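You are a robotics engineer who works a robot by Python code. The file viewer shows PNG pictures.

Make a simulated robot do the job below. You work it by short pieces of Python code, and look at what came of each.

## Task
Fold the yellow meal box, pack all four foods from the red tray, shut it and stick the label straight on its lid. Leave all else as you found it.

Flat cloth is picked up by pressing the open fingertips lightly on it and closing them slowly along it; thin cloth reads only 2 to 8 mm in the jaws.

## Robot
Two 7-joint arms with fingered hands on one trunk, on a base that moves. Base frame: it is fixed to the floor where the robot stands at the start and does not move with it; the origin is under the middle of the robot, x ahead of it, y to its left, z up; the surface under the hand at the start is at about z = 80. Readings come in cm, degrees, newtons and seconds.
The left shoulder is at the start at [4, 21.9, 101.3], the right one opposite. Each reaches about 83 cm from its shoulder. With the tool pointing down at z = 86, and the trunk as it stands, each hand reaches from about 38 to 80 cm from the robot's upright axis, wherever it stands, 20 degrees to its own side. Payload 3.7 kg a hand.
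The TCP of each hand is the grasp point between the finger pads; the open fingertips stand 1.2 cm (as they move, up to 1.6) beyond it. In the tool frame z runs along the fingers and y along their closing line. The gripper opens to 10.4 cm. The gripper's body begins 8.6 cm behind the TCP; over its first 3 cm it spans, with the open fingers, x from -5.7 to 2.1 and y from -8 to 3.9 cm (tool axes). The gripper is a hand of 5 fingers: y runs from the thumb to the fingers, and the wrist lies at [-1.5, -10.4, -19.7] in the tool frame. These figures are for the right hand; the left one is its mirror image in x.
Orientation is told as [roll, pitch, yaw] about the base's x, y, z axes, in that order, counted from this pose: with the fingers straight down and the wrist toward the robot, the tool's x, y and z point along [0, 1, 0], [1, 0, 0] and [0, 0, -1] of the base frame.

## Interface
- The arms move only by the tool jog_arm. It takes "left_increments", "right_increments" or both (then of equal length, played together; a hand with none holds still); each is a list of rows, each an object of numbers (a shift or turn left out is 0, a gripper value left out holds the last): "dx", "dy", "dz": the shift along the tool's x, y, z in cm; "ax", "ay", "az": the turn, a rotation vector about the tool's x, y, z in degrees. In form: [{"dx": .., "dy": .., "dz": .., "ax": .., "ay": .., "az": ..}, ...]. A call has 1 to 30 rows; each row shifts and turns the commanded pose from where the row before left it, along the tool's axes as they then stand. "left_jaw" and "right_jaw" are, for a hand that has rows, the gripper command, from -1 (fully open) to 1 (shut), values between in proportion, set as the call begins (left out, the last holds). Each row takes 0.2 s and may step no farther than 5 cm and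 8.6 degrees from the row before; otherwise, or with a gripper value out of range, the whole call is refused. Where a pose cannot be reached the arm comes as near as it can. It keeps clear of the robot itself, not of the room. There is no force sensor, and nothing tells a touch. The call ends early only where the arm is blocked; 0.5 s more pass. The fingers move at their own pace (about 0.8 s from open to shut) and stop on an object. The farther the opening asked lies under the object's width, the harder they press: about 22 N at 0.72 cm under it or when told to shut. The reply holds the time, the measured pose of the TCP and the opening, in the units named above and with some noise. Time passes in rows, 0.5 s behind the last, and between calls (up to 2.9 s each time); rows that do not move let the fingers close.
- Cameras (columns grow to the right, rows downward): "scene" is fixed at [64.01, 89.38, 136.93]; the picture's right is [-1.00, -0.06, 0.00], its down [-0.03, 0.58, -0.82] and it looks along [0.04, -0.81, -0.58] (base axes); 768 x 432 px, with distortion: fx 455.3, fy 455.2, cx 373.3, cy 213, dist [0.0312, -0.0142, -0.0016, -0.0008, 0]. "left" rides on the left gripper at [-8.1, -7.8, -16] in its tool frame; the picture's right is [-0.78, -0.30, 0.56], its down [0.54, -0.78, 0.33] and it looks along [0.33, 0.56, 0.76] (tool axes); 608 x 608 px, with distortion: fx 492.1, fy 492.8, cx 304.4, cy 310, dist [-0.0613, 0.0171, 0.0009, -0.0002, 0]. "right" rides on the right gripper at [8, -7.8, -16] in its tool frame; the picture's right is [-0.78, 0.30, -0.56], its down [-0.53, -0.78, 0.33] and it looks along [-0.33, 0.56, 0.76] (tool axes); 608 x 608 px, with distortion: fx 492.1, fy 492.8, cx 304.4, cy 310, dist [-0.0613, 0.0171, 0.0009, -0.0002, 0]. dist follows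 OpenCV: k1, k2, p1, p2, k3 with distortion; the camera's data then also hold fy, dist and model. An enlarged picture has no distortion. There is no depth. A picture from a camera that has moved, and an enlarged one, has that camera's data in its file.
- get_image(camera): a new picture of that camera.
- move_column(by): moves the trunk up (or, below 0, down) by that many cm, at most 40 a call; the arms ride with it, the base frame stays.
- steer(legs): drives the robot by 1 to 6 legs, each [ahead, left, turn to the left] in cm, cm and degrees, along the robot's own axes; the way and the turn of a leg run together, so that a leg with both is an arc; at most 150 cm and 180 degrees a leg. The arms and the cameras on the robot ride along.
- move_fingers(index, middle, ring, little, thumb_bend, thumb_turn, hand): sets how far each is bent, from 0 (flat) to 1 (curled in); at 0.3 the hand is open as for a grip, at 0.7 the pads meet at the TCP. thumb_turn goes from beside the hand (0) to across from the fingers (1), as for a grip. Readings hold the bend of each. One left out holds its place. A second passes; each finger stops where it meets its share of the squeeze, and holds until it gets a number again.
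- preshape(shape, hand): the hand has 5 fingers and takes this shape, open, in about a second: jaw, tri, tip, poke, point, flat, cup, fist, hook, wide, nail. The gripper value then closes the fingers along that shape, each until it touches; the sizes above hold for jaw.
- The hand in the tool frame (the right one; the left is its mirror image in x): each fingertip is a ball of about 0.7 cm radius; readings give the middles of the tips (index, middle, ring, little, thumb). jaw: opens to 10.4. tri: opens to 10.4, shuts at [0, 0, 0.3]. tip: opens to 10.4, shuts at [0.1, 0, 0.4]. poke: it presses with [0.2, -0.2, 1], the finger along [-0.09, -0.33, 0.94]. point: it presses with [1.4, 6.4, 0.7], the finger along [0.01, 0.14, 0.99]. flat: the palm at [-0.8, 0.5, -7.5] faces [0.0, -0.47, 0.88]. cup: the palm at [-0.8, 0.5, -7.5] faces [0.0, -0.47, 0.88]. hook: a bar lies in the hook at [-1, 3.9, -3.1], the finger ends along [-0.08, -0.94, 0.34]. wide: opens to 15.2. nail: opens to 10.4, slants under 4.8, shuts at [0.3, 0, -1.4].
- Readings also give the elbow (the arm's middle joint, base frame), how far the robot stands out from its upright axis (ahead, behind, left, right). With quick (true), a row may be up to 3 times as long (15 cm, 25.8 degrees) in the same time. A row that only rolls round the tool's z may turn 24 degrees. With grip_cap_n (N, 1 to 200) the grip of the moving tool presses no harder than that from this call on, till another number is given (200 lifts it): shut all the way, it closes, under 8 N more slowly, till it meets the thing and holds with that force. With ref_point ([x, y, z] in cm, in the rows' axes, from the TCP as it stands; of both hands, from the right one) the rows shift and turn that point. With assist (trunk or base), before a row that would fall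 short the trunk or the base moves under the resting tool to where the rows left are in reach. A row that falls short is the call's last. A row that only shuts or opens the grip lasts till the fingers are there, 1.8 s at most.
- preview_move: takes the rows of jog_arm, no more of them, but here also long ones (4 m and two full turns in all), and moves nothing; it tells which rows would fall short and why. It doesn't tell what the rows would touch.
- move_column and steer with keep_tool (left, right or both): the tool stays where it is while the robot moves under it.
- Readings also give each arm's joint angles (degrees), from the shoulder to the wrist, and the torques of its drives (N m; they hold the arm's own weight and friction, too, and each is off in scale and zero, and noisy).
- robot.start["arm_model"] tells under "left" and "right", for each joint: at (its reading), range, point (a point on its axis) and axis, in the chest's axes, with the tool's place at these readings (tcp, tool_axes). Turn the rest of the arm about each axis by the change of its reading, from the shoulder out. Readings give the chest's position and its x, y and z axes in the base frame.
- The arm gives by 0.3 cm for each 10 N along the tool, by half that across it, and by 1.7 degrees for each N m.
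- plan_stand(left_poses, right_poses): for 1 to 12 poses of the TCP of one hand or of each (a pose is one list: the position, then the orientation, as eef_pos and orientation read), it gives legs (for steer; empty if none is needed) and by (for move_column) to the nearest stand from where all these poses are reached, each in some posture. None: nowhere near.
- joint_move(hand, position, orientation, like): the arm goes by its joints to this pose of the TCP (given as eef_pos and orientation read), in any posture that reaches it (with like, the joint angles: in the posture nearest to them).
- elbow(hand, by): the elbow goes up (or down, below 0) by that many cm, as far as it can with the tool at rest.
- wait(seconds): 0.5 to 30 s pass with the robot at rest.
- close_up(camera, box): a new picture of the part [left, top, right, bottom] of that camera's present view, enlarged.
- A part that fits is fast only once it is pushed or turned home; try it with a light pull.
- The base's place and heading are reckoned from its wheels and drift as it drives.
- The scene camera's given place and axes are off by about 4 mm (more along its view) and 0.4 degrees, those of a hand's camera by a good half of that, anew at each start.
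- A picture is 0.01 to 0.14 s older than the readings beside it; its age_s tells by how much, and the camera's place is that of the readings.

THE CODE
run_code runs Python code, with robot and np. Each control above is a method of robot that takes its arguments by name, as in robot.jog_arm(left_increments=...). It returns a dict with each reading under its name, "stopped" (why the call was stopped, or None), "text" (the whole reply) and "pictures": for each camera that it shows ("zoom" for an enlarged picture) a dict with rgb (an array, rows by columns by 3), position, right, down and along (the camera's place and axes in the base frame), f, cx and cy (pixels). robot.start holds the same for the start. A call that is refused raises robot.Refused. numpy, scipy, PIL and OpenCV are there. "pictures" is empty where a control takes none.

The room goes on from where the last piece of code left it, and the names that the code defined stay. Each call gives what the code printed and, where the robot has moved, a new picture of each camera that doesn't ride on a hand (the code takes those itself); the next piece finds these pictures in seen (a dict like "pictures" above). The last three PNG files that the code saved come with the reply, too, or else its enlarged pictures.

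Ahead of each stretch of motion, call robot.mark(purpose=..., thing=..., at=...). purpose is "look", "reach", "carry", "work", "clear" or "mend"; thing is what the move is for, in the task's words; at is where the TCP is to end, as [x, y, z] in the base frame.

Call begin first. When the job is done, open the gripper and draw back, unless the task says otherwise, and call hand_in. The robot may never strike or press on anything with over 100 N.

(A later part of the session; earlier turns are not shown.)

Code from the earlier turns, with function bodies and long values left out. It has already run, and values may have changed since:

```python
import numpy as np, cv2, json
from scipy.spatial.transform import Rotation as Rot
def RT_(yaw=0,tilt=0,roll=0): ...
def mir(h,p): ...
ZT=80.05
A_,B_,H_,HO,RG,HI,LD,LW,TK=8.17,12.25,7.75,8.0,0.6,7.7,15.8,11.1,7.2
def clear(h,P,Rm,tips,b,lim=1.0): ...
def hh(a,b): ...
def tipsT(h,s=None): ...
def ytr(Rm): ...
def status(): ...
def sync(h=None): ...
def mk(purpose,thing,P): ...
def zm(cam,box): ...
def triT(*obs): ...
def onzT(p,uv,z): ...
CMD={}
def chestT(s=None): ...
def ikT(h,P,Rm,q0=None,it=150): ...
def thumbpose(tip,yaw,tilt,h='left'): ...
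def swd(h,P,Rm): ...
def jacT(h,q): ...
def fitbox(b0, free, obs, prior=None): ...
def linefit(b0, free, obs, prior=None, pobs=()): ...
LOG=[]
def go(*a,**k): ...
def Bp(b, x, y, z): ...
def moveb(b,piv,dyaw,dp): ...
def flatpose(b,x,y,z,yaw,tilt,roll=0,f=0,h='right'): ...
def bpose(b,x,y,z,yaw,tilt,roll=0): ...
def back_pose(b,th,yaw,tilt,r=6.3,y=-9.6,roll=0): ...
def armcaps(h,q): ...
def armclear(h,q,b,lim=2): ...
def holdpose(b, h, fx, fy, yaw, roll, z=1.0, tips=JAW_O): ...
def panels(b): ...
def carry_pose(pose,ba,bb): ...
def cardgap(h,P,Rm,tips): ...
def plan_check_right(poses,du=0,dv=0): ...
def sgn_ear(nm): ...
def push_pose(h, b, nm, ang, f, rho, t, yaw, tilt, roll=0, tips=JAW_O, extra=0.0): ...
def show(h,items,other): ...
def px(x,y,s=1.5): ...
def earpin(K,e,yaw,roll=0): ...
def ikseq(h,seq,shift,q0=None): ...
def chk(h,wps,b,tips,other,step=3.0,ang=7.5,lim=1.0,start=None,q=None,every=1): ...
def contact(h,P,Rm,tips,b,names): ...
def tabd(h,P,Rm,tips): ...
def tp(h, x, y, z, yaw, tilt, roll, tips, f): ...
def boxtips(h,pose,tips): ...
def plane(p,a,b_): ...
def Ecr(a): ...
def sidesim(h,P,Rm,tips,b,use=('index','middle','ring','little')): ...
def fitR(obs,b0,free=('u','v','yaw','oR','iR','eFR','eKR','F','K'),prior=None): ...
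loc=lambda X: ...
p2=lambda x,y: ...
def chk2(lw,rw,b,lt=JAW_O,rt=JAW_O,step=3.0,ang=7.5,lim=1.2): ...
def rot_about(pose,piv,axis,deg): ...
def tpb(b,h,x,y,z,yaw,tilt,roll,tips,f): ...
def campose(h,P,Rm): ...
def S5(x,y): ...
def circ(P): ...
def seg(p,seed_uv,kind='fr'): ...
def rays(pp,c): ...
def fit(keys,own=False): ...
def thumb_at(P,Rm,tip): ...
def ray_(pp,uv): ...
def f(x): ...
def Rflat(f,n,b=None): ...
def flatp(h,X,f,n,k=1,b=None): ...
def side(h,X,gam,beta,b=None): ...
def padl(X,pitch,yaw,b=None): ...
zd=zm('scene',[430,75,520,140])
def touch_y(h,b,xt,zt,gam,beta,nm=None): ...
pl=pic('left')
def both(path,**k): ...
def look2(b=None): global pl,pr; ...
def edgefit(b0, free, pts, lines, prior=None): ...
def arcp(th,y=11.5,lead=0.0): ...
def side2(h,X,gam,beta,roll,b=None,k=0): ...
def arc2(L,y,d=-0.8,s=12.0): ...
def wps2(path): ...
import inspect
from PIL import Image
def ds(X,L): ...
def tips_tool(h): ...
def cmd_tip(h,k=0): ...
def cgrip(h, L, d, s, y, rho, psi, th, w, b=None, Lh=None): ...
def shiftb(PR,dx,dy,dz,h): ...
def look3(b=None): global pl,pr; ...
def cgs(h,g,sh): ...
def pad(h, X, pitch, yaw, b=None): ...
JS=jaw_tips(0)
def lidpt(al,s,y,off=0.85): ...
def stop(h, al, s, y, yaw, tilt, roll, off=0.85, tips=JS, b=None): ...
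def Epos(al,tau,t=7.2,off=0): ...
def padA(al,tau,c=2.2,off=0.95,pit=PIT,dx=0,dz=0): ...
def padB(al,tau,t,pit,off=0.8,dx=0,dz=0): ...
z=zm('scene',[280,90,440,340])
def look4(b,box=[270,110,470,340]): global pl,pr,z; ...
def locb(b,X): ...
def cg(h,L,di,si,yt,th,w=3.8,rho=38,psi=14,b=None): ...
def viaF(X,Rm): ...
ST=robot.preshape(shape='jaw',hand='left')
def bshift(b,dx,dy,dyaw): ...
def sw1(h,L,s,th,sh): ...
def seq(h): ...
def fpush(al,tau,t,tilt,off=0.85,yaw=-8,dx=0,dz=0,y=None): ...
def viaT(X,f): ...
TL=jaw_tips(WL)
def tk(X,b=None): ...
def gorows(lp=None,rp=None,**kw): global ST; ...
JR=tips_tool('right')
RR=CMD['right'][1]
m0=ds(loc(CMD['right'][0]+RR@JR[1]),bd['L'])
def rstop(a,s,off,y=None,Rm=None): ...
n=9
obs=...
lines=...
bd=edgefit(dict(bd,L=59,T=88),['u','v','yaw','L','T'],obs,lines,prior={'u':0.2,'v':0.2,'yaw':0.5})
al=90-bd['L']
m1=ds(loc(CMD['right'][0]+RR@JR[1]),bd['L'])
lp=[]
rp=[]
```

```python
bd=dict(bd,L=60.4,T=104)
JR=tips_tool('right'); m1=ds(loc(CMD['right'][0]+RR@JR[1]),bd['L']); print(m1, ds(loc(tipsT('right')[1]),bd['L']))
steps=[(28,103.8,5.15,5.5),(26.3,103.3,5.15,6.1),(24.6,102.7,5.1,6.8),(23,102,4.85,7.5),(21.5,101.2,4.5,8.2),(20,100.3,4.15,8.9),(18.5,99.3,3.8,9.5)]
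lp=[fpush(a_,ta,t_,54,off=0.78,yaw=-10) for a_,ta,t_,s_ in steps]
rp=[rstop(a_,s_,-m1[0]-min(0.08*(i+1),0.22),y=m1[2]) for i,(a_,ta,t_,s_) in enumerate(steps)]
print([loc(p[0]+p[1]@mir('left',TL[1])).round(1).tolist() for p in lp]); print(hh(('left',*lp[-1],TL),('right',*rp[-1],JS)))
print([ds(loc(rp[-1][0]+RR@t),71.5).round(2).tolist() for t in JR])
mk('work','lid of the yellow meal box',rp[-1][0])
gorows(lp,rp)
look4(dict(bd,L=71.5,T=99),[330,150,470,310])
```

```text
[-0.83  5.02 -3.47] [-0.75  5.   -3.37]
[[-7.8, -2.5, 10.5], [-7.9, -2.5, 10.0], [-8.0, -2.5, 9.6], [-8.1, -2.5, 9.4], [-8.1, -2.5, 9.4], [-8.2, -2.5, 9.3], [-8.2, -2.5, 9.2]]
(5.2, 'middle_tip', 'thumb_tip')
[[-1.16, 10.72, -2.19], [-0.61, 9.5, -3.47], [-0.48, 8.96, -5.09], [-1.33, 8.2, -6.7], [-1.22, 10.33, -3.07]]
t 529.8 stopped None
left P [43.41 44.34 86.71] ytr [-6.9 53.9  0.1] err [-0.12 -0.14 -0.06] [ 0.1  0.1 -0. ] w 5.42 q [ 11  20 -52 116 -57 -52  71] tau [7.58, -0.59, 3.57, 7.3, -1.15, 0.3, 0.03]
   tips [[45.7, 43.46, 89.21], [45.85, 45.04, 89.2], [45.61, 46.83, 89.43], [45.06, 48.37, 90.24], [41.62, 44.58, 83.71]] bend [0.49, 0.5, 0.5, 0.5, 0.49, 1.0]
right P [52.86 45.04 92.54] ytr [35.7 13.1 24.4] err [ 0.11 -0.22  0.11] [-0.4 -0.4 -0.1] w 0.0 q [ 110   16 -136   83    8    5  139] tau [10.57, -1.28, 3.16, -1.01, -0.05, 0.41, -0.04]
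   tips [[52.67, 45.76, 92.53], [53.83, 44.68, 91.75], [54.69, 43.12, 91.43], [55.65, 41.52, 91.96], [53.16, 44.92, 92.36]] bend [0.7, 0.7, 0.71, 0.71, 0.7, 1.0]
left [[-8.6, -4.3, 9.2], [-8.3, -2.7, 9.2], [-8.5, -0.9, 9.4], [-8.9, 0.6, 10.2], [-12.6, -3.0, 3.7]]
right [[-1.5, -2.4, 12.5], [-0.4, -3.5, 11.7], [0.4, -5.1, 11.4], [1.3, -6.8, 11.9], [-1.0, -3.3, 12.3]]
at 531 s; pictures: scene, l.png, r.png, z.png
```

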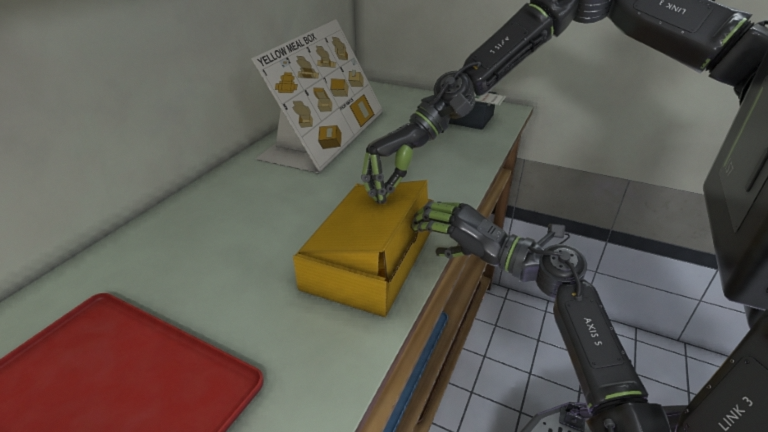

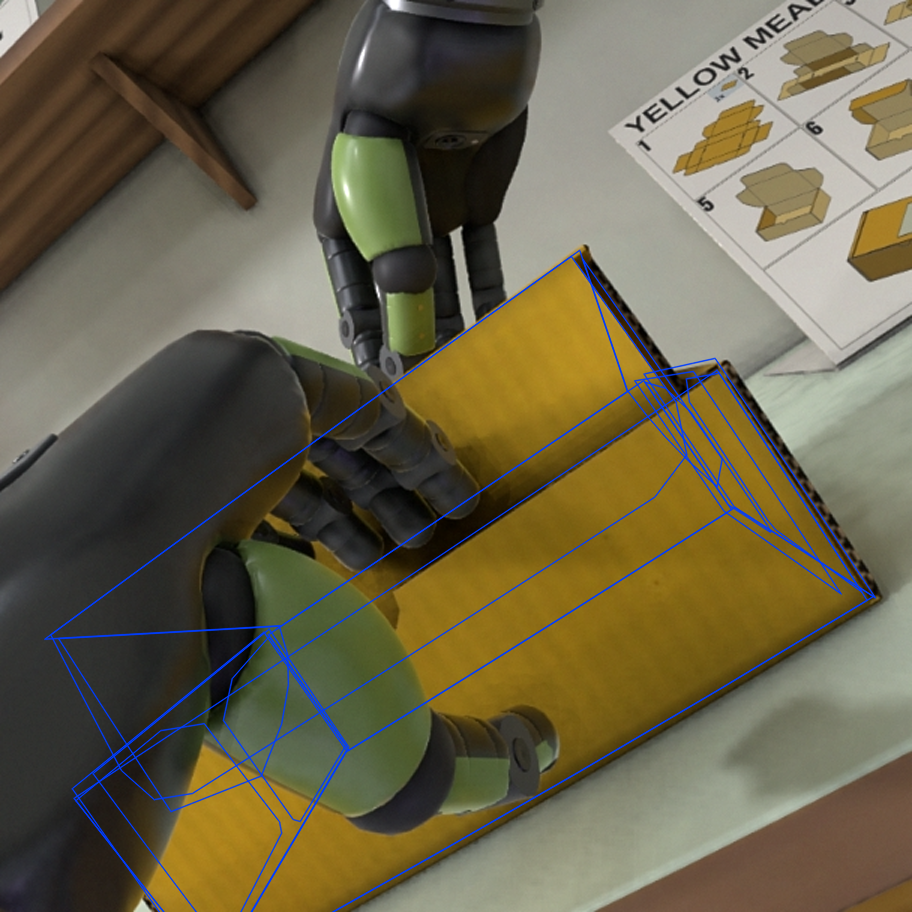

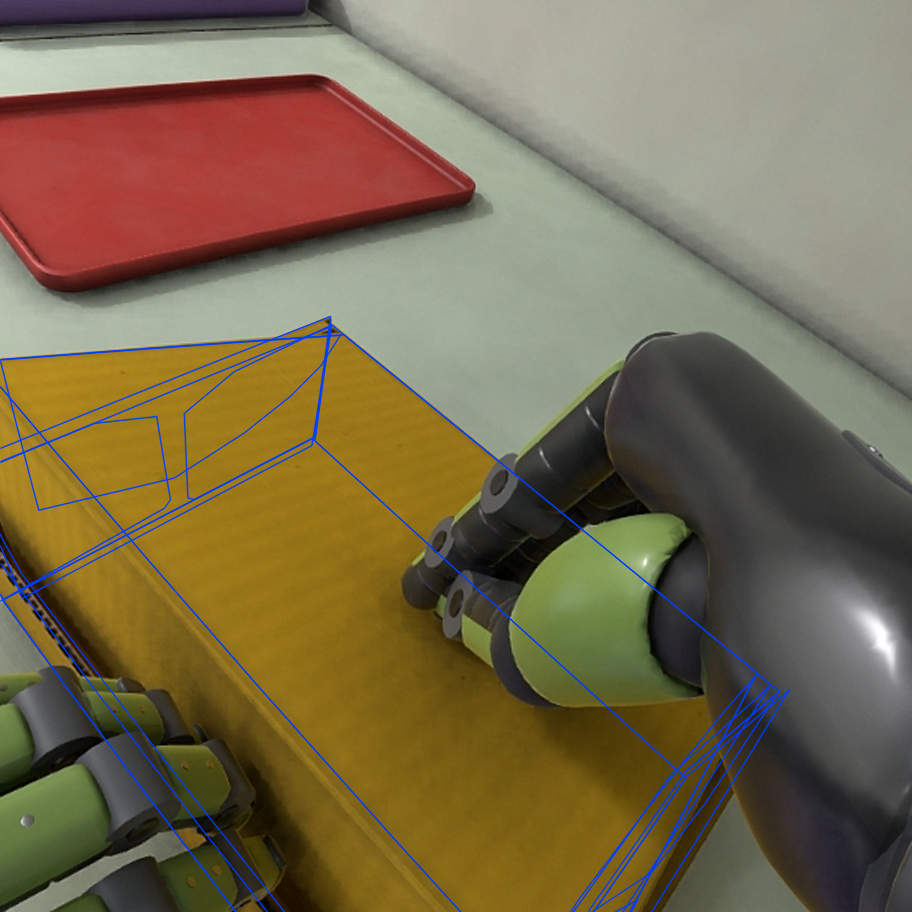

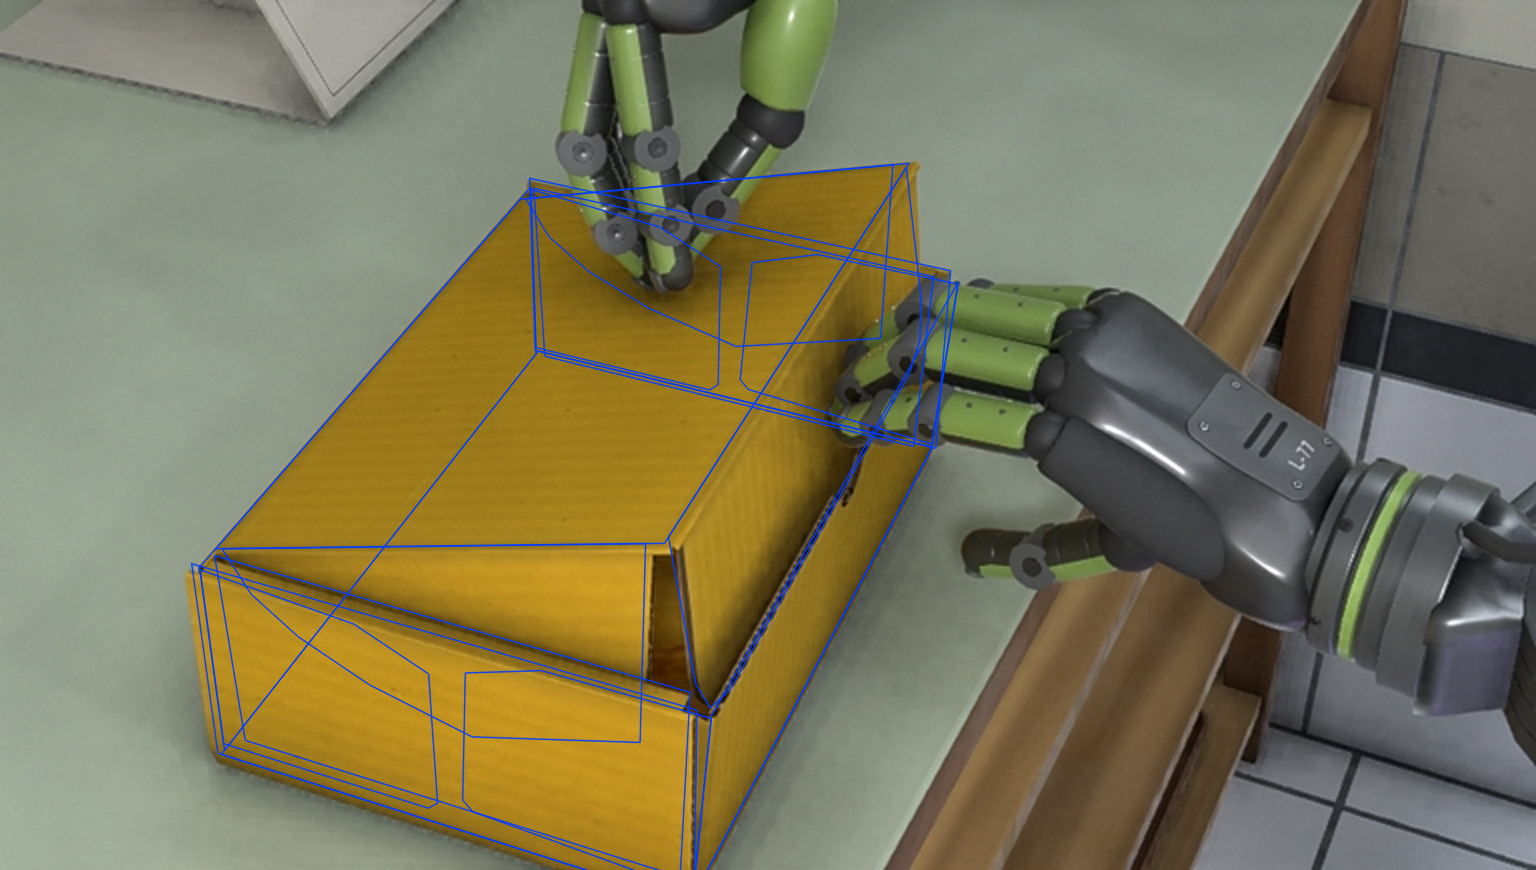

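```python
bd=dict(bd,L=72,T=99)
JR=tips_tool('right'); m1=ds(loc(CMD['right'][0]+RR@JR[1]),bd['L']); print(m1)
def lpos(x,y,z_,tilt,yaw=-10): return tp('left',x,y,z_,yaw,tilt,0,TL,1)
A=[18,17.5,16.5,15,13,10.5,8,5.5,3.5,2,1]
rp=[rstop(a_,m1[1]+0.02*i,0.72+0.012*i,y=m1[2]) for i,a_ in enumerate(A)]
Lp=[(-9.1,-2.3,9.8,52),(-9.5,-1.3,11.4,48),(-9.3,0.4,13.0,44),(-8.3,2.0,13.9,41),(-6.9,3.0,13.6,39),(-6.1,3.3,12.5,38),(-6.0,3.3,11.3,38),(-6.0,3.3,10.3,38),(-6.0,3.3,9.6,38),(-6.0,3.3,9.0,38),(-6.0,3.3,8.6,38)]
lp=[lpos(*p) for p in Lp]
for a_,l_,r_ in zip(A,lp,rp):
    b=dict(bd,L=90-a_,T=90+a_/2); print(a_,swd('left',*l_),clear('left',*l_,TL,b,1.2),clear('right',*r_,JR,b,0.5),hh(('left',*l_,TL),('right',*r_,JR)))
```

```text
[-0.87  9.38 -3.3 ]
18 34.6 {'T': ('middle_tip', 1.0)} {'L': ('ring_tip', -0.2)} (6.5, 'middle_tip', 'index_tip')
17.5 31.9 {} {'L': ('ring_tip', -0.2)} (6.5, 'middle_tip', 'index_tip')
16.5 29.7 {} {'L': ('ring_tip', -0.2)} (6.5, 'index_tip', 'thumb_m')
15 29.0 {} {'L': ('ring_tip', -0.2)} (6.1, 'index_tip', 'index_tip')
13 29.7 {} {'L': ('ring_tip', -0.2)} (5.3, 'index_tip', 'index_tip')
10.5 30.7 {'L': ('index_tip', 1.1)} {'L': ('ring_tip', -0.2)} (4.5, 'index_tip', 'index_tip')
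8 31.3 {'L': ('index_tip', 0.6), 'T': ('index_tip', 0.9)} {'L': ('ring_tip', -0.2)} (4.2, 'index_tip', 'index_tip')
5.5 31.8 {'L': ('index_tip', 0.3), 'T': ('index_tip', 0.7)} {'L': ('ring_tip', -0.3)} (4.1, 'index_tip', 'index_tip')
3.5 32.1 {'L': ('middle_tip', 0.1), 'T': ('index_tip', 0.7)} {'L': ('ring_tip', -0.3)} (4.1, 'index_tip', 'index_tip')
2 32.5 {'L': ('middle_tip', -0.1), 'T': ('index_tip', 0.6)} {'L': ('ring_tip', -0.3)} (4.1, 'index_tip', 'index_tip')
1 32.7 {'L': ('middle_tip', -0.3), 'T': ('index_tip', 0.6)} {'L': ('ring_tip', -0.3)} (4.1, 'index_tip', 'index_tip')
at 531 s; pictures: none, as the robot has not moved
```

```python
mk('work','lid of the yellow meal box',lp[-1][0])
gorows(lp,rp)
look4(dict(bd,L=89.5,T=90),[290,170,450,320])
```

```text
t 533.5 stopped None
left P [44.72 50.47 86.87] ytr [-7.1 38.1 -0.2] err [-0.09  0.01 -0.  ] [-0.2 -0.1 -0.2] w 5.39 q [ 17  28 -45 124 -23 -61  54] tau [7.86, 1.09, 3.73, 6.44, -0.89, 0.74, 0.09]
   tips [[47.59, 49.52, 88.64], [47.77, 51.2, 88.63], [47.8, 52.94, 89.02], [47.29, 54.39, 89.94], [42.18, 50.8, 84.48]] bend [0.49, 0.49, 0.49, 0.5, 0.49, 1.0]
right P [51.79 45.18 89.7 ] ytr [35.8 12.8 24.7] err [-0.05 -0.03 -0.01] [-0.4 -0.   0.2] w 0.0 q [ 106   18 -134   84    7    2  136] tau [11.0, 0.6, 4.13, -2.02, -0.13, -0.35, -0.02]
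   tips [[51.21, 45.67, 89.78], [52.44, 44.57, 89.04], [53.42, 43.24, 88.74], [54.59, 41.67, 89.1], [52.69, 45.41, 90.17]] bend [0.72, 0.72, 0.72, 0.71, 0.76, 1.0]
left [[-6.4, 1.6, 8.6], [-6.1, 3.3, 8.6], [-6.0, 5.0, 9.0], [-6.4, 6.5, 9.9], [-11.7, 3.2, 4.4]]
right [[-2.9, -2.4, 9.7], [-1.8, -3.6, 9.0], [-0.9, -4.9, 8.7], [0.2, -6.6, 9.0], [-1.5, -2.7, 10.1]]
at 535 s; pictures: scene, l.png, r.png, z.png
```

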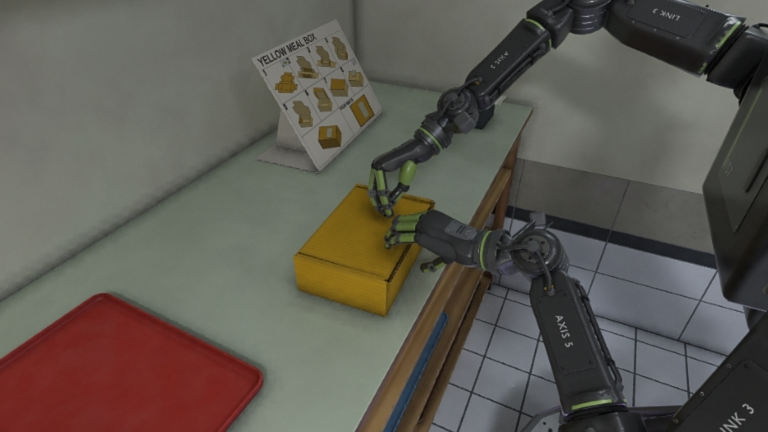

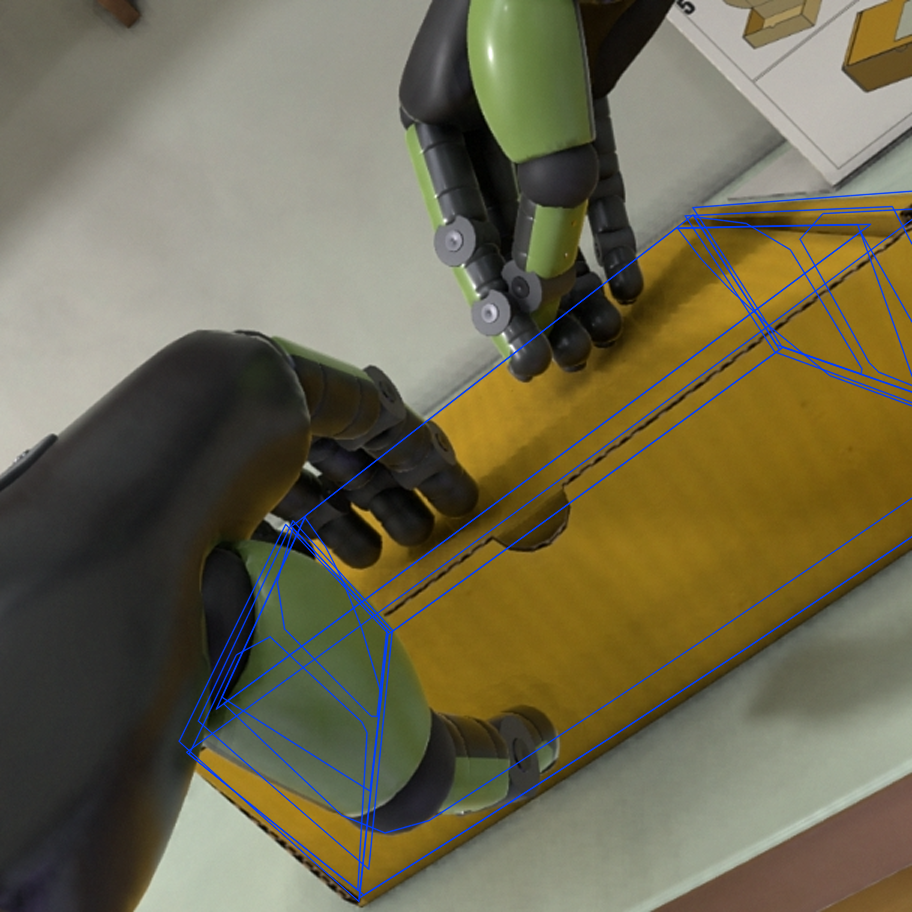

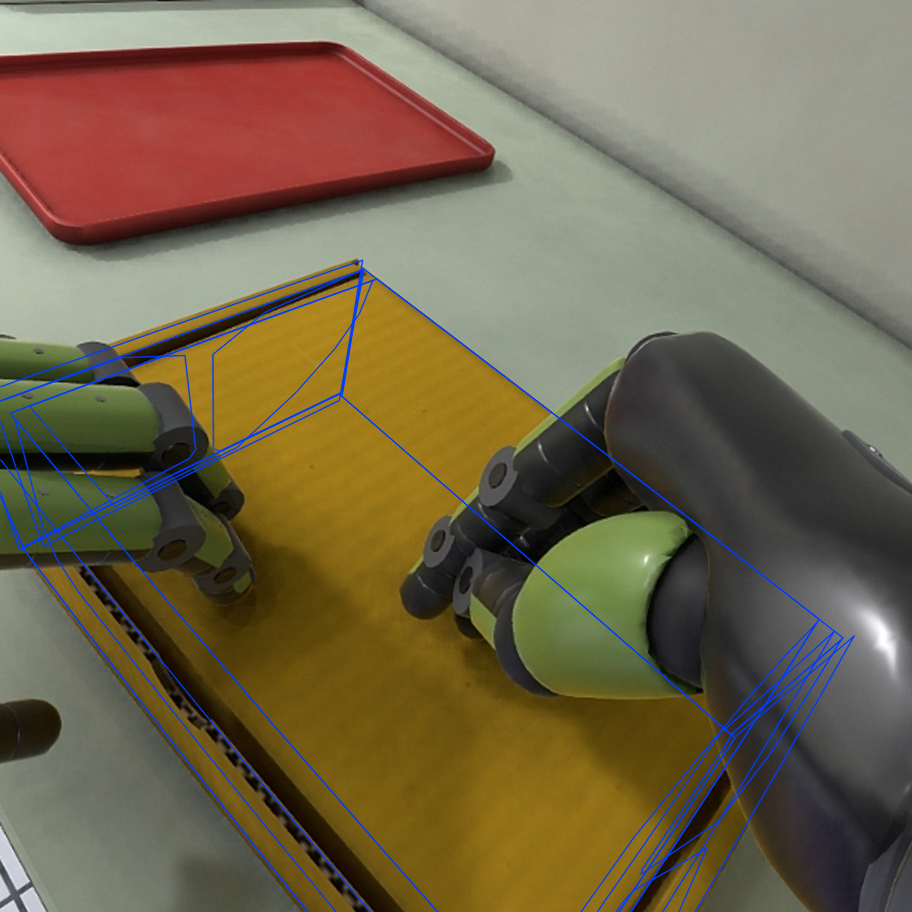

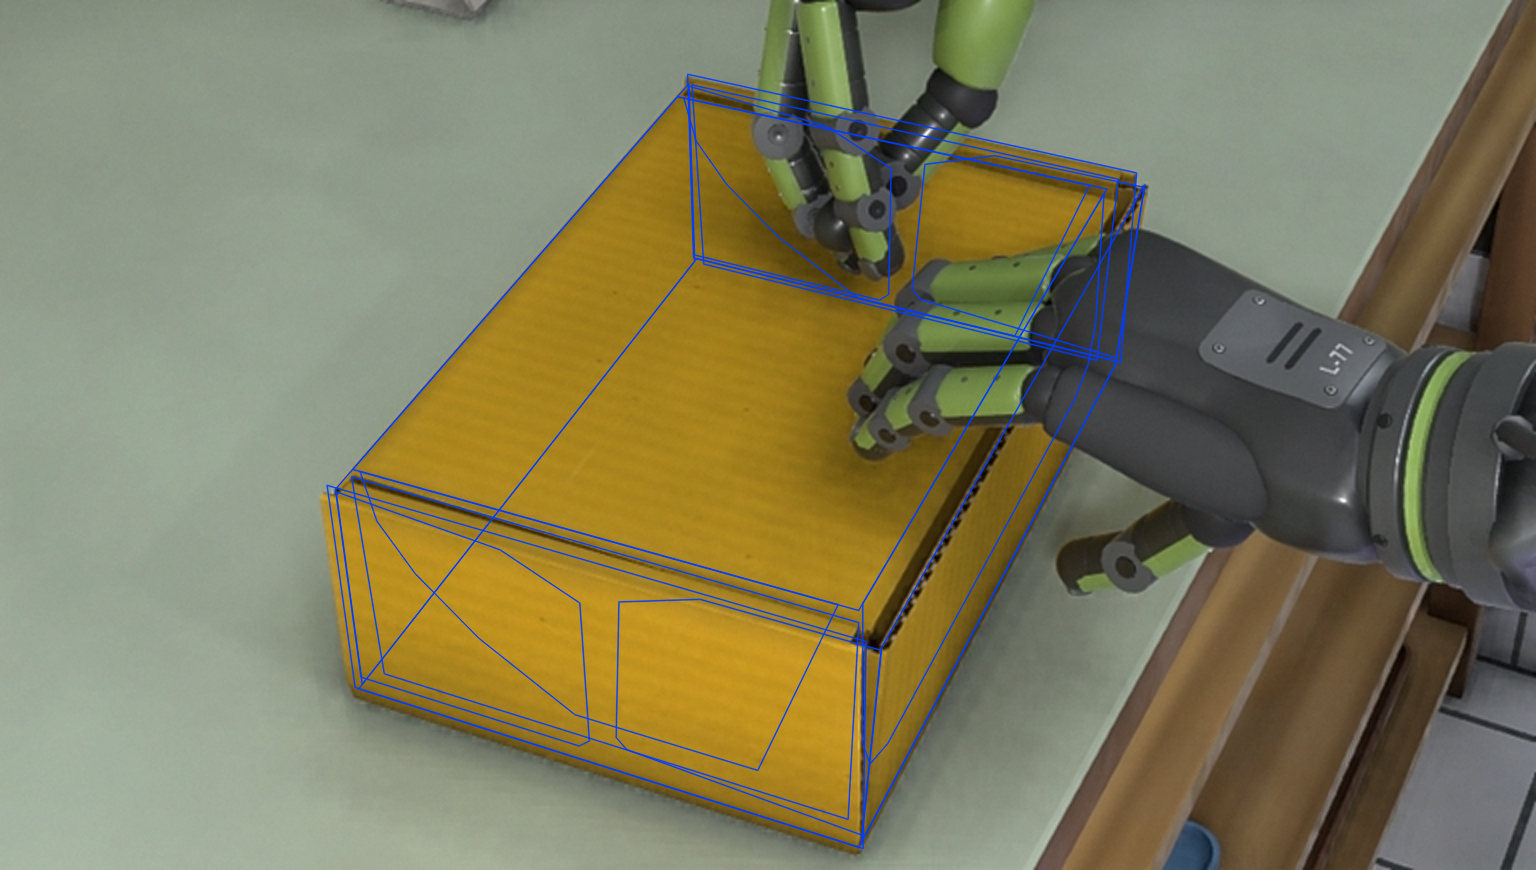

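```python
bd=dict(bd,L=90.5,T=90)
Image.fromarray(zd['rgb']).resize((1536,870),Image.LANCZOS).save('/tmp/zd.png')
zc=zm('scene',[335,80,395,135]); Image.fromarray(zc['rgb']).resize((1536,870),Image.LANCZOS).save('/tmp/zc.png')
zc2=zm('scene',[300,110,360,160]); Image.fromarray(zc2['rgb']).resize((1536,870),Image.LANCZOS).save('/tmp/zc2.png')
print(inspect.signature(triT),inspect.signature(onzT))
```

```text
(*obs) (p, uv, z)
at 536 s; pictures: zd.png, zc.png, zc2.png
```

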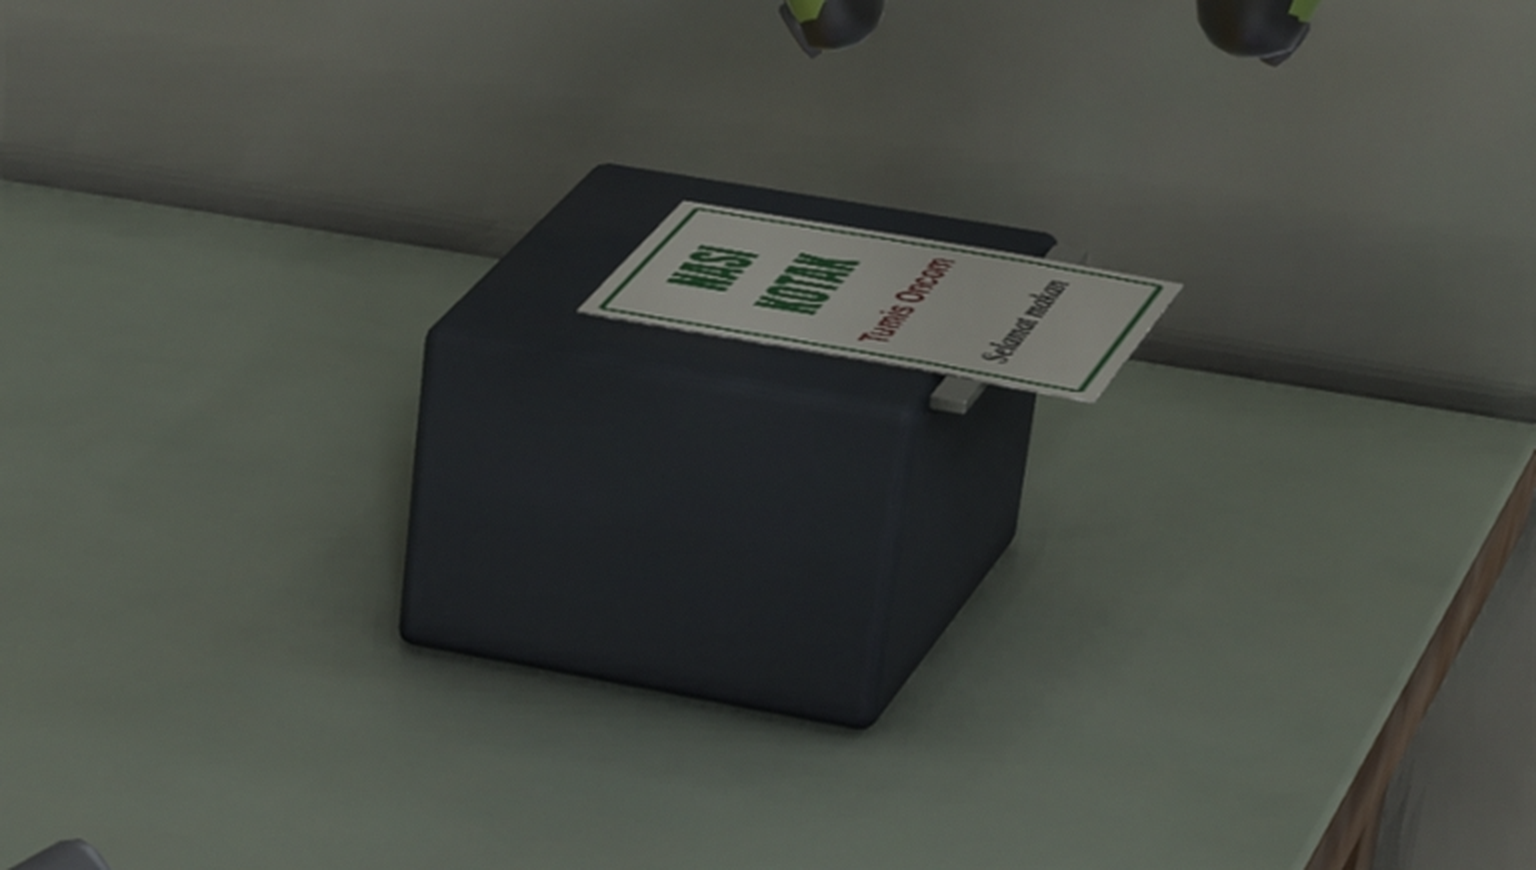

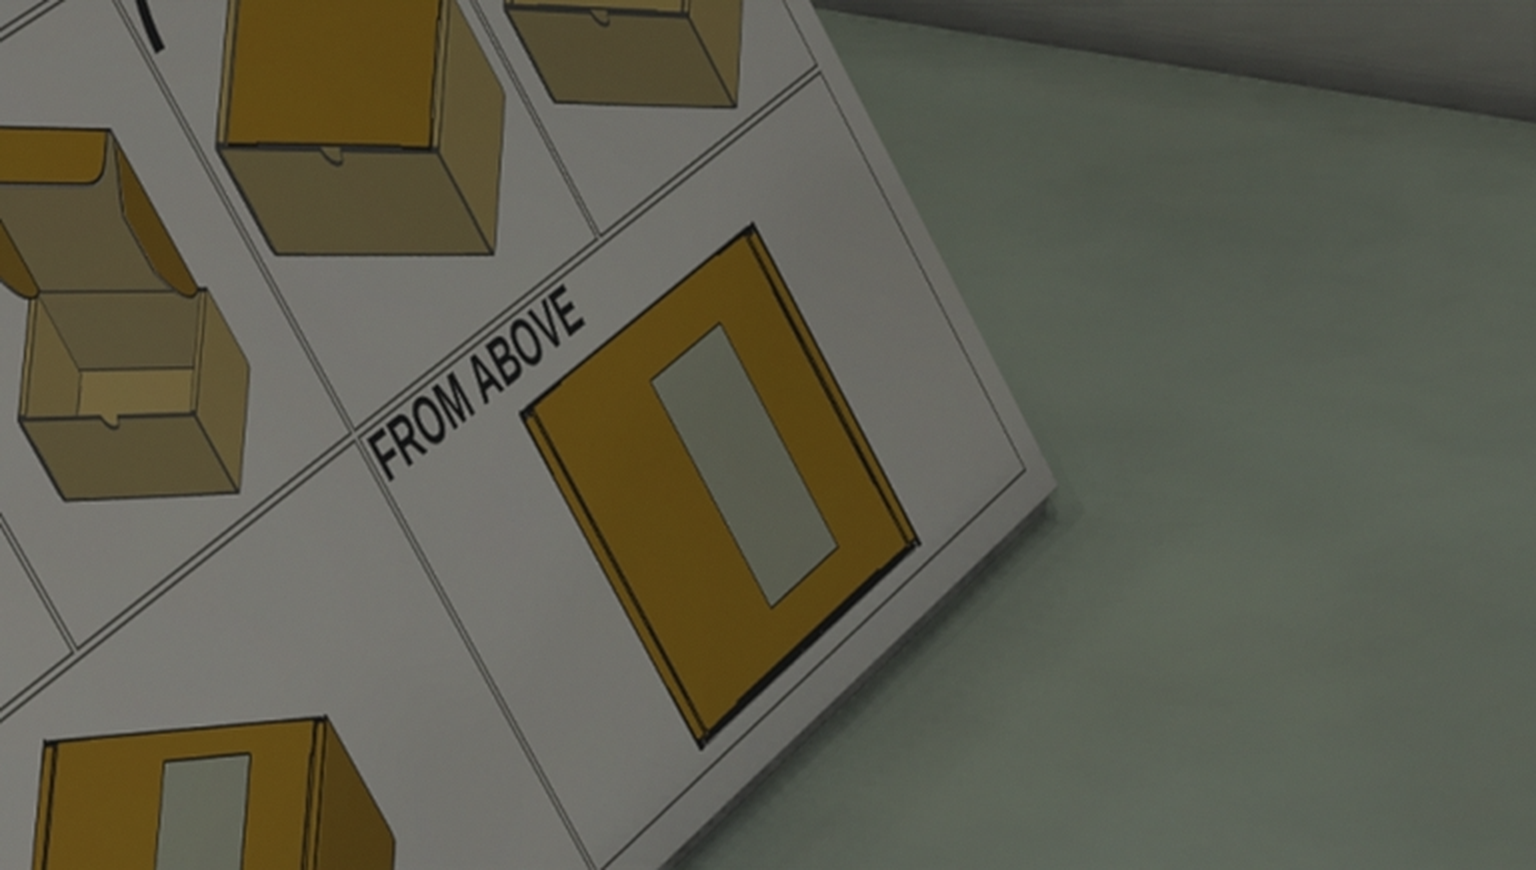

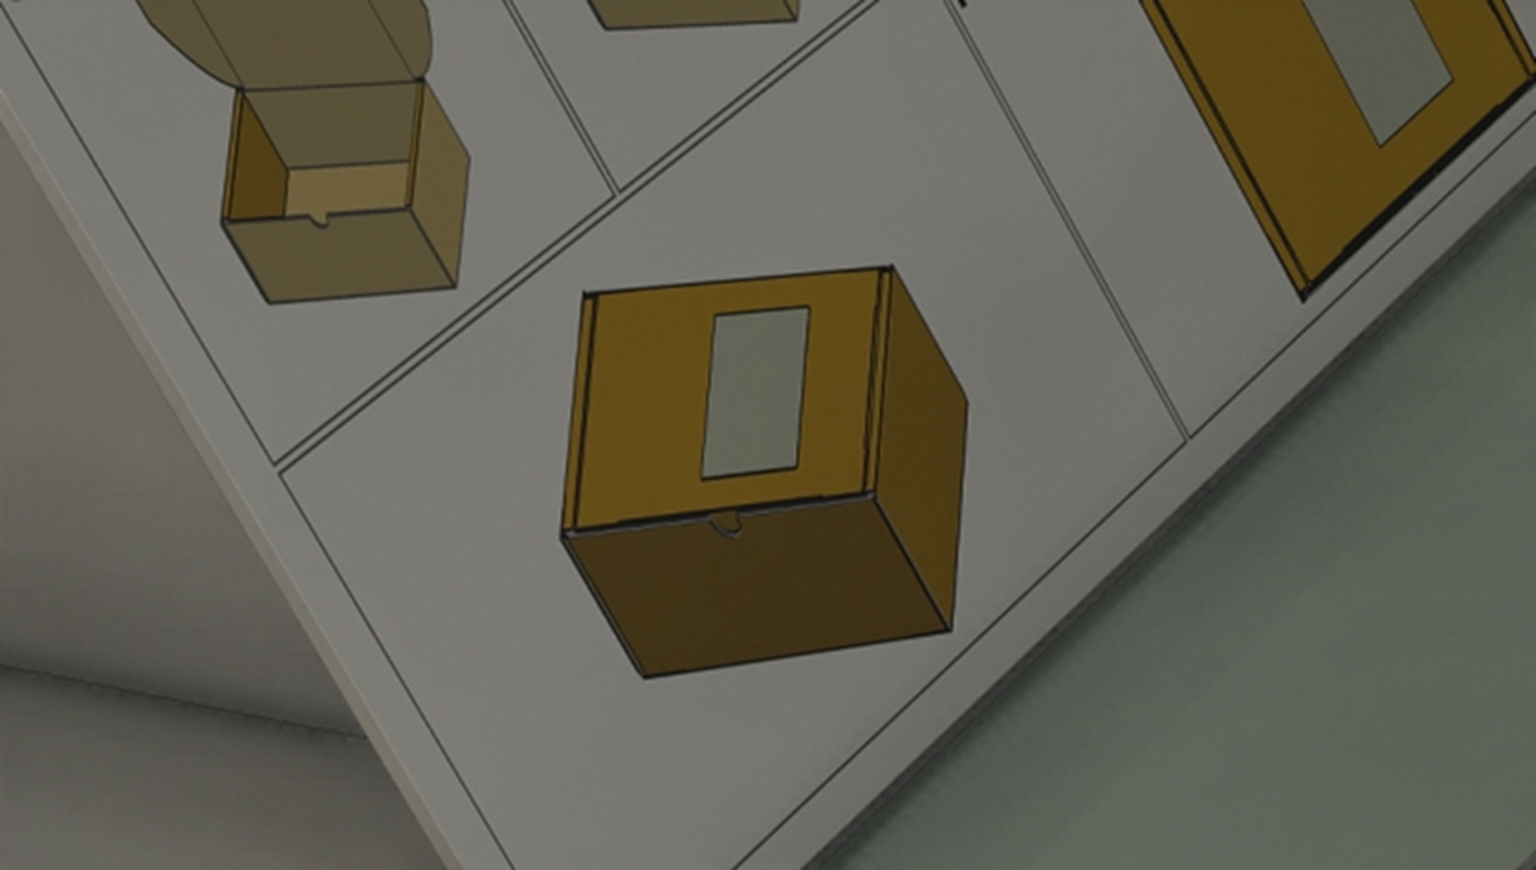

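```python
import cv2
Hc=cv2.getPerspectiveTransform(np.float32([[520,413],[753,225],[920,544],[701,749]]),np.float32([[8.4,12.5],[8.4,-12.5],[-8.4,-12.5],[-8.4,12.5]]))
lab=cv2.perspectiveTransform(np.float32([[[650,381],[721,322],[839,546],[771,608]]]),Hc)[0]; print(lab.round(2),lab.mean(0))
for p_ in [(399,640),(868,731),(1018,542)]: print(onzT(zd,px(*p_,2),ZT).round(2))
B=onzT(zd,px(868,731,2),ZT)
for hgt in (6.5,7,7.5,8): print(hgt,[onzT(zd,px(*p_,2),ZT+hgt).round(2).tolist() for p_ in [(912,402),(425,332),(604,162),(1058,236)]])
for hgt in (7,7.5): print('label',hgt,[onzT(zd,px(*p_,2),ZT+hgt).round(2).tolist() for p_ in [(577,311),(684,201),(1184,284),(1096,403)]],'bar',[onzT(zd,px(*p_,2),ZT+hgt).round(2).tolist() for p_ in [(931,399),(966,405)]])
print(chestT()[0], CMD['right'][0], ytr(CMD['right'][1]))
```

```text
[[ 5.83  1.84]
 [ 5.84 -5.95]
 [-5.8  -5.94]
 [-5.79  1.82]] [ 0.02 -2.06]
[ 60.82 -17.75  80.05]
[ 50.05 -17.54  80.05]
[ 49.66 -29.14  80.05]
6.5 [[50.64, -20.09, 86.55], [61.4, -19.5, 86.55], [61.03, -31.57, 86.55], [50.23, -31.3, 86.55]]
7 [[50.38, -18.83, 87.05], [61.03, -18.24, 87.05], [60.66, -30.2, 87.05], [49.97, -29.93, 87.05]]
7.5 [[50.11, -17.57, 87.55], [60.66, -16.99, 87.55], [60.29, -28.83, 87.55], [49.71, -28.56, 87.55]]
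8 [[49.85, -16.32, 88.05], [60.28, -15.74, 88.05], [59.93, -27.45, 88.05], [49.45, -27.19, 88.05]]
label 7 [[58.4, -20.86, 87.05], [58.24, -28.5, 87.05], [46.72, -28.18, 87.05], [46.83, -20.45, 87.05]] bar [[50.06, -19.17, 87.05], [49.3, -19.16, 87.05]]
label 7.5 [[58.06, -19.58, 87.55], [57.9, -27.15, 87.55], [46.5, -26.82, 87.55], [46.6, -19.17, 87.55]] bar [[49.8, -17.91, 87.55], [49.05, -17.9, 87.55]]
[ -5.01  41.47 113.36] [51.84 45.21 89.71] [35.74 13.   25.  ]
at 536 s; pictures: none, as the robot has not moved
```

```python
LAB=dict(u=46.55,v=-23.2,z=87.58,yaw=-1.0)
def upz(PR,dz): return PR[0]+np.array([0,0,dz]),PR[1]
for dzt in (10,14,18,22):
    for yaw in (-1,-12):
        s=f'trunk -{dzt} yaw {yaw}:'
        q=None
        for P,Rm in [(np.array([50,15,97.]),RT_(10,45,10)),(np.array([43,-15,92.]),RT_(yaw,75,0)),(np.array([41,-23.2,89.]),RT_(yaw,86,0)),(np.array([47.6,-23.2,87.58]),RT_(yaw,86,0)),(np.array([44,10,96.]),RT_(yaw,80,0)),(Bp(bd,-4.6,-2,11),RT_(bd['yaw']+yaw+1,74,0))]:
            q,e=ikT('right',*upz((P,Rm),dzt),q); s+=f'\n    {swd("right",*upz((P,Rm),dzt))} {np.round(q).astype(int)} e{e:.1f}'
        q,e=ikT('left',*upz(CMD['left'][:2],dzt)); print(s,'\n    left',swd('left',*upz(CMD['left'][:2],dzt)),np.round(q).astype(int),round(e,1))
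```

```text
trunk -10 yaw -1:
    32.4 [ 127   74 -133  124    3  -34  108] e0.0
    45.1 [ 168  137 -144   93  -25   24   76] e0.0
    54.2 [ 168  131 -145   64    3   50   52] e4.5
    57.8 [ 168  132 -145   55   -5   50   53] e15.2
    29.8 [ 100   78 -135  130  -62  -77  130] e0.0
    41.2 [  76   11 -108  103  -38  -99  104] e0.0 
    left 28.5 [ 30  26 -41 132  -9 -78  45] 0.0
trunk -10 yaw -12:
    32.4 [ 127   74 -133  124    3  -34  108] e0.0
    42.0 [ 118  102 -143  101  -82  -49  160] e0.0
    51.2 [ 24  87 -70  75 -83 -78 170] e4.9
    54.9 [ 32  75 -66  61 -91 -68 170] e5.6
    28.7 [ 32  73 -60 132 -59 -76 108] e0.0
    43.7 [ 42   3 -71  97 -67 -82  77] e0.0 
    left 28.5 [ 30  26 -41 132  -9 -78  45] 0.0
trunk -14 yaw -1:
    32.6 [ 134   74 -132  123   16  -33   98] e0.0
    43.8 [ 168  134 -141   96  -34   20   88] e0.0
    52.6 [ 168  127 -145   69    9   45   51] e3.3
    56.2 [ 168  126 -145   60    8   45   48] e12.9
    28.1 [ 112   82 -138  133  -57  -71  127] e0.0
    39.7 [  85   11 -109  107  -30 -102  105] e0.0 
    left 27.7 [ 36  24 -39 134  -4 -85  42] 0.0
trunk -14 yaw -12:
    32.6 [ 134   74 -132  123   16  -33   98] e0.0
    40.6 [ 168  138 -143  105  -62    5  108] e0.0
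    49.5 [ 164  130 -145   80   28   34   28] e3.8
    53.2 [ 168  128 -145   71   26   35   25] e12.6
    27.0 [ 104   73 -131  135  -48  -88  116] e0.0
    42.3 [  79    4 -104  100  -31 -110   96] e0.0 
    left 27.7 [ 36  24 -39 134  -4 -85  42] 0.0
trunk -18 yaw -1:
    33.3 [ 139   73 -129  122   29  -34   88] e0.0
    42.8 [ 159  124 -139   99   -8   13   72] e0.0
    51.3 [ 116   97 -142   74   74   63   22] e0.0
    54.8 [  90   80 -129   60   89   71   22] e0.0
    26.9 [ 100   86 -115  136  131   63  -60] e0.0
    38.6 [ 79  13 -96 109 146  95 -88] e0.0 
    left 27.5 [ 43  22 -37 134   1 -92  40] 0.0
trunk -18 yaw -12:
    33.3 [ 139   73 -129  122   29  -34   88] e0.0
    39.5 [ 161  129 -141  107  -33   -3   88] e0.0
    48.0 [ 168  132 -142   84   12   26   41] e0.0
    51.8 [ 168  119 -145   77   52   37   11] e17.8
    25.7 [ 113   76 -130  138  -41  -84  112] e0.0
    41.2 [  88    4 -104  103  -23 -111   97] e0.0 
    left 27.5 [ 43  22 -37 134   1 -92  40] 0.0
trunk -22 yaw -1:
    34.5 [ 142   71 -126  119   42  -35   79] e0.0
    42.2 [ 150  117 -133  100   16   10   56] e0.0
    50.2 [ 159  118 -143   77   22   37   49] e0.0
    53.7 [ 106   84 -136   65   84   63   23] e0.0
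    26.2 [ 113   87 -119  137  140   59  -65] e0.0
    37.9 [ 83  14 -92 111 151  95 -91] e0.0 
    left 27.9 [ 50  20 -35 133   6 -98  39] 0.0
trunk -22 yaw -12:
    34.5 [ 142   71 -126  119   42  -35   79] e0.0
    38.9 [ 158  122 -138  109  -14   -7   75] e0.0
    46.9 [ 168  129 -139   87    8   21   47] e0.0
    50.6 [ 112   87 -139   76   96   59    2] e0.0
    25.0 [ 114   78 -122  139  147   79  -74] e0.0
    40.5 [  74    6  -85  105  143  101 -103] e0.0 
    left 27.9 [ 50  20 -35 133   6 -98  39] 0.0
at 536 s; pictures: none, as the robot has not moved
```

```python
AM=robot.start['arm_model']['right']
print(AM.keys() if isinstance(AM,dict) else type(AM))
try: LIM=np.array([j['range'] for j in AM['joints']])
except Exception as e: print(e,AM); LIM=None
print(LIM)
rng=np.random.default_rng(0)
def multi(h,P,Rm,n=40):
    out=[]
    for i in range(n):
        q0=LIM[:,0]+(LIM[:,1]-LIM[:,0])*rng.uniform(0.15,0.85,7)
        q,e=ikT(h,P,Rm,q0,it=80)
        if e<0.2: out.append((round(float(np.min(np.minimum(q-LIM[:,0],LIM[:,1]-q)))),np.round(q).astype(int).tolist()))
    return sorted(out,reverse=True)
def Rlab(yaw,pitch,up):   # tool z along the label (pitch>0: nose down); up: fingers on top
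    Rm=RT_(yaw,90-pitch,0)
    return Rm if up else Rm@Rot.from_euler('z',180,degrees=True).as_matrix()
for up in (True,False):
    for dzt in (0,12,24):
        for nm,P,Rm in [('pick',np.array([47.6,-23.2,87.58]),Rlab(-1,4 if up else 0,up)),('place',Bp(bd,-4.6,-2,11.3),Rlab(3,17,up))]:
            PR=upz((P,Rm),dzt); print('fingers up' if up else 'thumb up',dzt,nm,swd('right',*PR),multi('right',*PR,25)[:3])
```

```text
dict_keys(['at', 'range', 'point', 'axis', 'slides', 'tcp', 'tool_axes'])
'joints' {'at': [94.02, 25.06, -66.94, 93.03, -119.45, 98.16, -120.27], 'range': [[-66.0, 170.0], [-23.0, 147.0], [-147.0, 147.0], [2.0, 144.0], [-164.0, 164.0], [-115.0, 115.0], [-172.0, 172.0]], 'point': [[3.83, -15.19, 0.05], [3.83, -22.05, 0.04], [12.43, -26.08, 0.65], [33.21, -33.82, 2.92], [37.98, -26.57, 6.99], [44.2, -9.56, 15.27], [47.52, -9.56, 10.89]], 'axis': [[0.0, -1.0, -0.0013], [0.0718, 0.0013, -0.9974], [0.9036, -0.4236, 0.0645], [-0.2315, -0.3561, 0.9053], [0.3123, 0.8541, 0.4158], [-0.6885, 0.5051, -0.5204], [0.6036, 0.0013, -0.7973]], 'slides': [False, False, False, False, False, False, False], 'tcp': [54.69, -8.03, -4.43], 'tool_axes': [[0.0001, 1.0, 0.0017], [1.0, -0.0001, 0.0023], [0.0023, 0.0017, -1.0]]}
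None
Traceback (most recent call last):
  File "code305", line 21, in <module>
    PR=upz((P,Rm),dzt); print('fingers up' if up else 'thumb up',dzt,nm,swd('right',*PR),multi('right',*PR,25)[:3])
                                                                                         ~~~~~^^^^^^^^^^^^^^^^
  File "code305", line 11, in multi
    q0=LIM[:,0]+(LIM[:,1]-LIM[:,0])*rng.uniform(0.15,0.85,7)
       ~~~^^^^^
TypeError: 'NoneType' object is not subscriptable
at 536 s; pictures: none, as the robot has not moved
```

```python
LIM=np.array(AM['range'])
for up in (True,False):
    for dzt in (0,12,24):
        for nm,P,Rm in [('pick',np.array([47.6,-23.2,87.58]),Rlab(-1,4 if up else 0,up)),('place',Bp(bd,-4.6,-2,11.3),Rlab(3,17,up))]:
            PR=upz((P,Rm),dzt); print('fingers up' if up else 'thumb up',dzt,nm,swd('right',*PR),multi('right',*PR,25)[:3])
print(ST['right_joint angles'])
```

```text
Traceback (most recent call last):
  File "code306", line 6, in <module>
    PR=upz((P,Rm),dzt); print('fingers up' if up else 'thumb up',dzt,nm,swd('right',*PR),multi('right',*PR,25)[:3])
                                                                                         ~~~~~^^^^^^^^^^^^^^^^
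  File "code305", line 12, in multi
    q,e=ikT(h,P,Rm,q0,it=80)
        ~~~^^^^^^^^^^^^^^^^^
  File "code16", line 7, in ikT
    return ik(h,Rch.T@(np.array(P)-c),Rch.T@Rm,q0,it=it)
  File "code9", line 15, in ik
    rg=np.array(AM[h]['range']); q=np.array(q0,float); mid=rg.mean(1); half=(rg[:,1]-rg[:,0])/2
                ~~^^^
KeyError: 'right'
at 536 s; pictures: none, as the robot has not moved
```

```python
AM=robot.start['arm_model']
print(ikT('right',*CMD['right'][:2]),ST['right_joint angles'])
for up in (True,False):
    for dzt in (0,12,24):
        for nm,P,Rm in [('pick',np.array([47.6,-23.2,87.58]),Rlab(-1,4 if up else 0,up)),('place',Bp(bd,-4.6,-2,11.3),Rlab(3,17,up))]:
            PR=upz((P,Rm),dzt); print('fingers up' if up else 'thumb up',dzt,nm,swd('right',*PR),multi('right',*PR,25)[:3])
```

```text
(array([ 106.23,   17.31, -134.21,   83.92,   12.87,    1.97,  130.89]), np.float64(7.794377028171662e-05)) [106.5, 17.5, -134.3, 84.5, 6.9, 1.8, 136.5]
fingers up 0 pick 62.7 []
fingers up 0 place 45.8 [(32, [33, 9, -71, 91, 103, 67, -85]), (31, [30, 8, -67, 91, -79, -64, 94]), (31, [29, 8, -67, 91, -80, -63, 94])]
fingers up 12 pick 56.9 [(48, [31, 73, -58, 50, 70, 67, 26]), (48, [29, 32, 55, 50, -62, 64, 75]), (48, [20, 40, 36, 50, -33, 55, 65])]
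fingers up 12 place 40.1 [(35, [51, 12, -76, 106, 125, 78, -99]), (35, [50, 12, -76, 106, -55, -78, 80]), (34, [47, 11, -73, 106, 123, 75, -101])]
fingers up 24 pick 53.3 [(64, [22, 44, 38, 66, -48, 43, 87]), (64, [10, 58, 22, 66, -3, 35, 62]), (64, [10, 57, 23, 66, -6, 35, 64])]
fingers up 24 place 37.5 [(31, [66, 10, -71, 112, -37, -84, 69]), (31, [60, 8, -65, 112, -41, -80, 64]), (27, [53, 4, -58, 112, -44, -74, 57])]
thumb up 0 pick 52.4 [(65, [16, 82, -35, 70, -56, 21, -43]), (65, [3, 59, 13, 70, -99, 46, -33]), (64, [22, 83, -44, 70, -52, 20, -45])]
thumb up 0 place 44.6 [(24, [76, 7, -86, 94, -140, 89, 82]), (23, [70, 6, -79, 94, 35, -92, -103]), (19, [63, 5, -71, 94, 28, -96, -109])]
thumb up 12 pick 50.2 [(56, [77, 91, -83, 77, -69, 33, -25]), (56, [73, 91, -80, 77, -68, 33, -25]), (55, [69, 92, -76, 77, -68, 32, -25])]
thumb up 12 place 44.6 [(30, [106, 7, -98, 94, 69, -80, -92]), (20, [91, 6, -80, 94, -125, 95, 80]), (19, [132, -4, -127, 94, 94, -51, -87])]
thumb up 24 pick 50.8 [(58, [81, 89, -64, 75, -81, 55, -16]), (58, [69, 89, -52, 75, -81, 55, -16]), (58, [60, 89, -43, 75, -82, 55, -16])]
thumb up 24 place 47.6 [(29, [119, 6, -93, 85, 84, -84, -102]), (28, [126, 5, -102, 85, 91, -77, -102]), (26, [115, 6, -87, 85, -101, 89, 77])]
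at 536 s; pictures: none, as the robot has not moved
```

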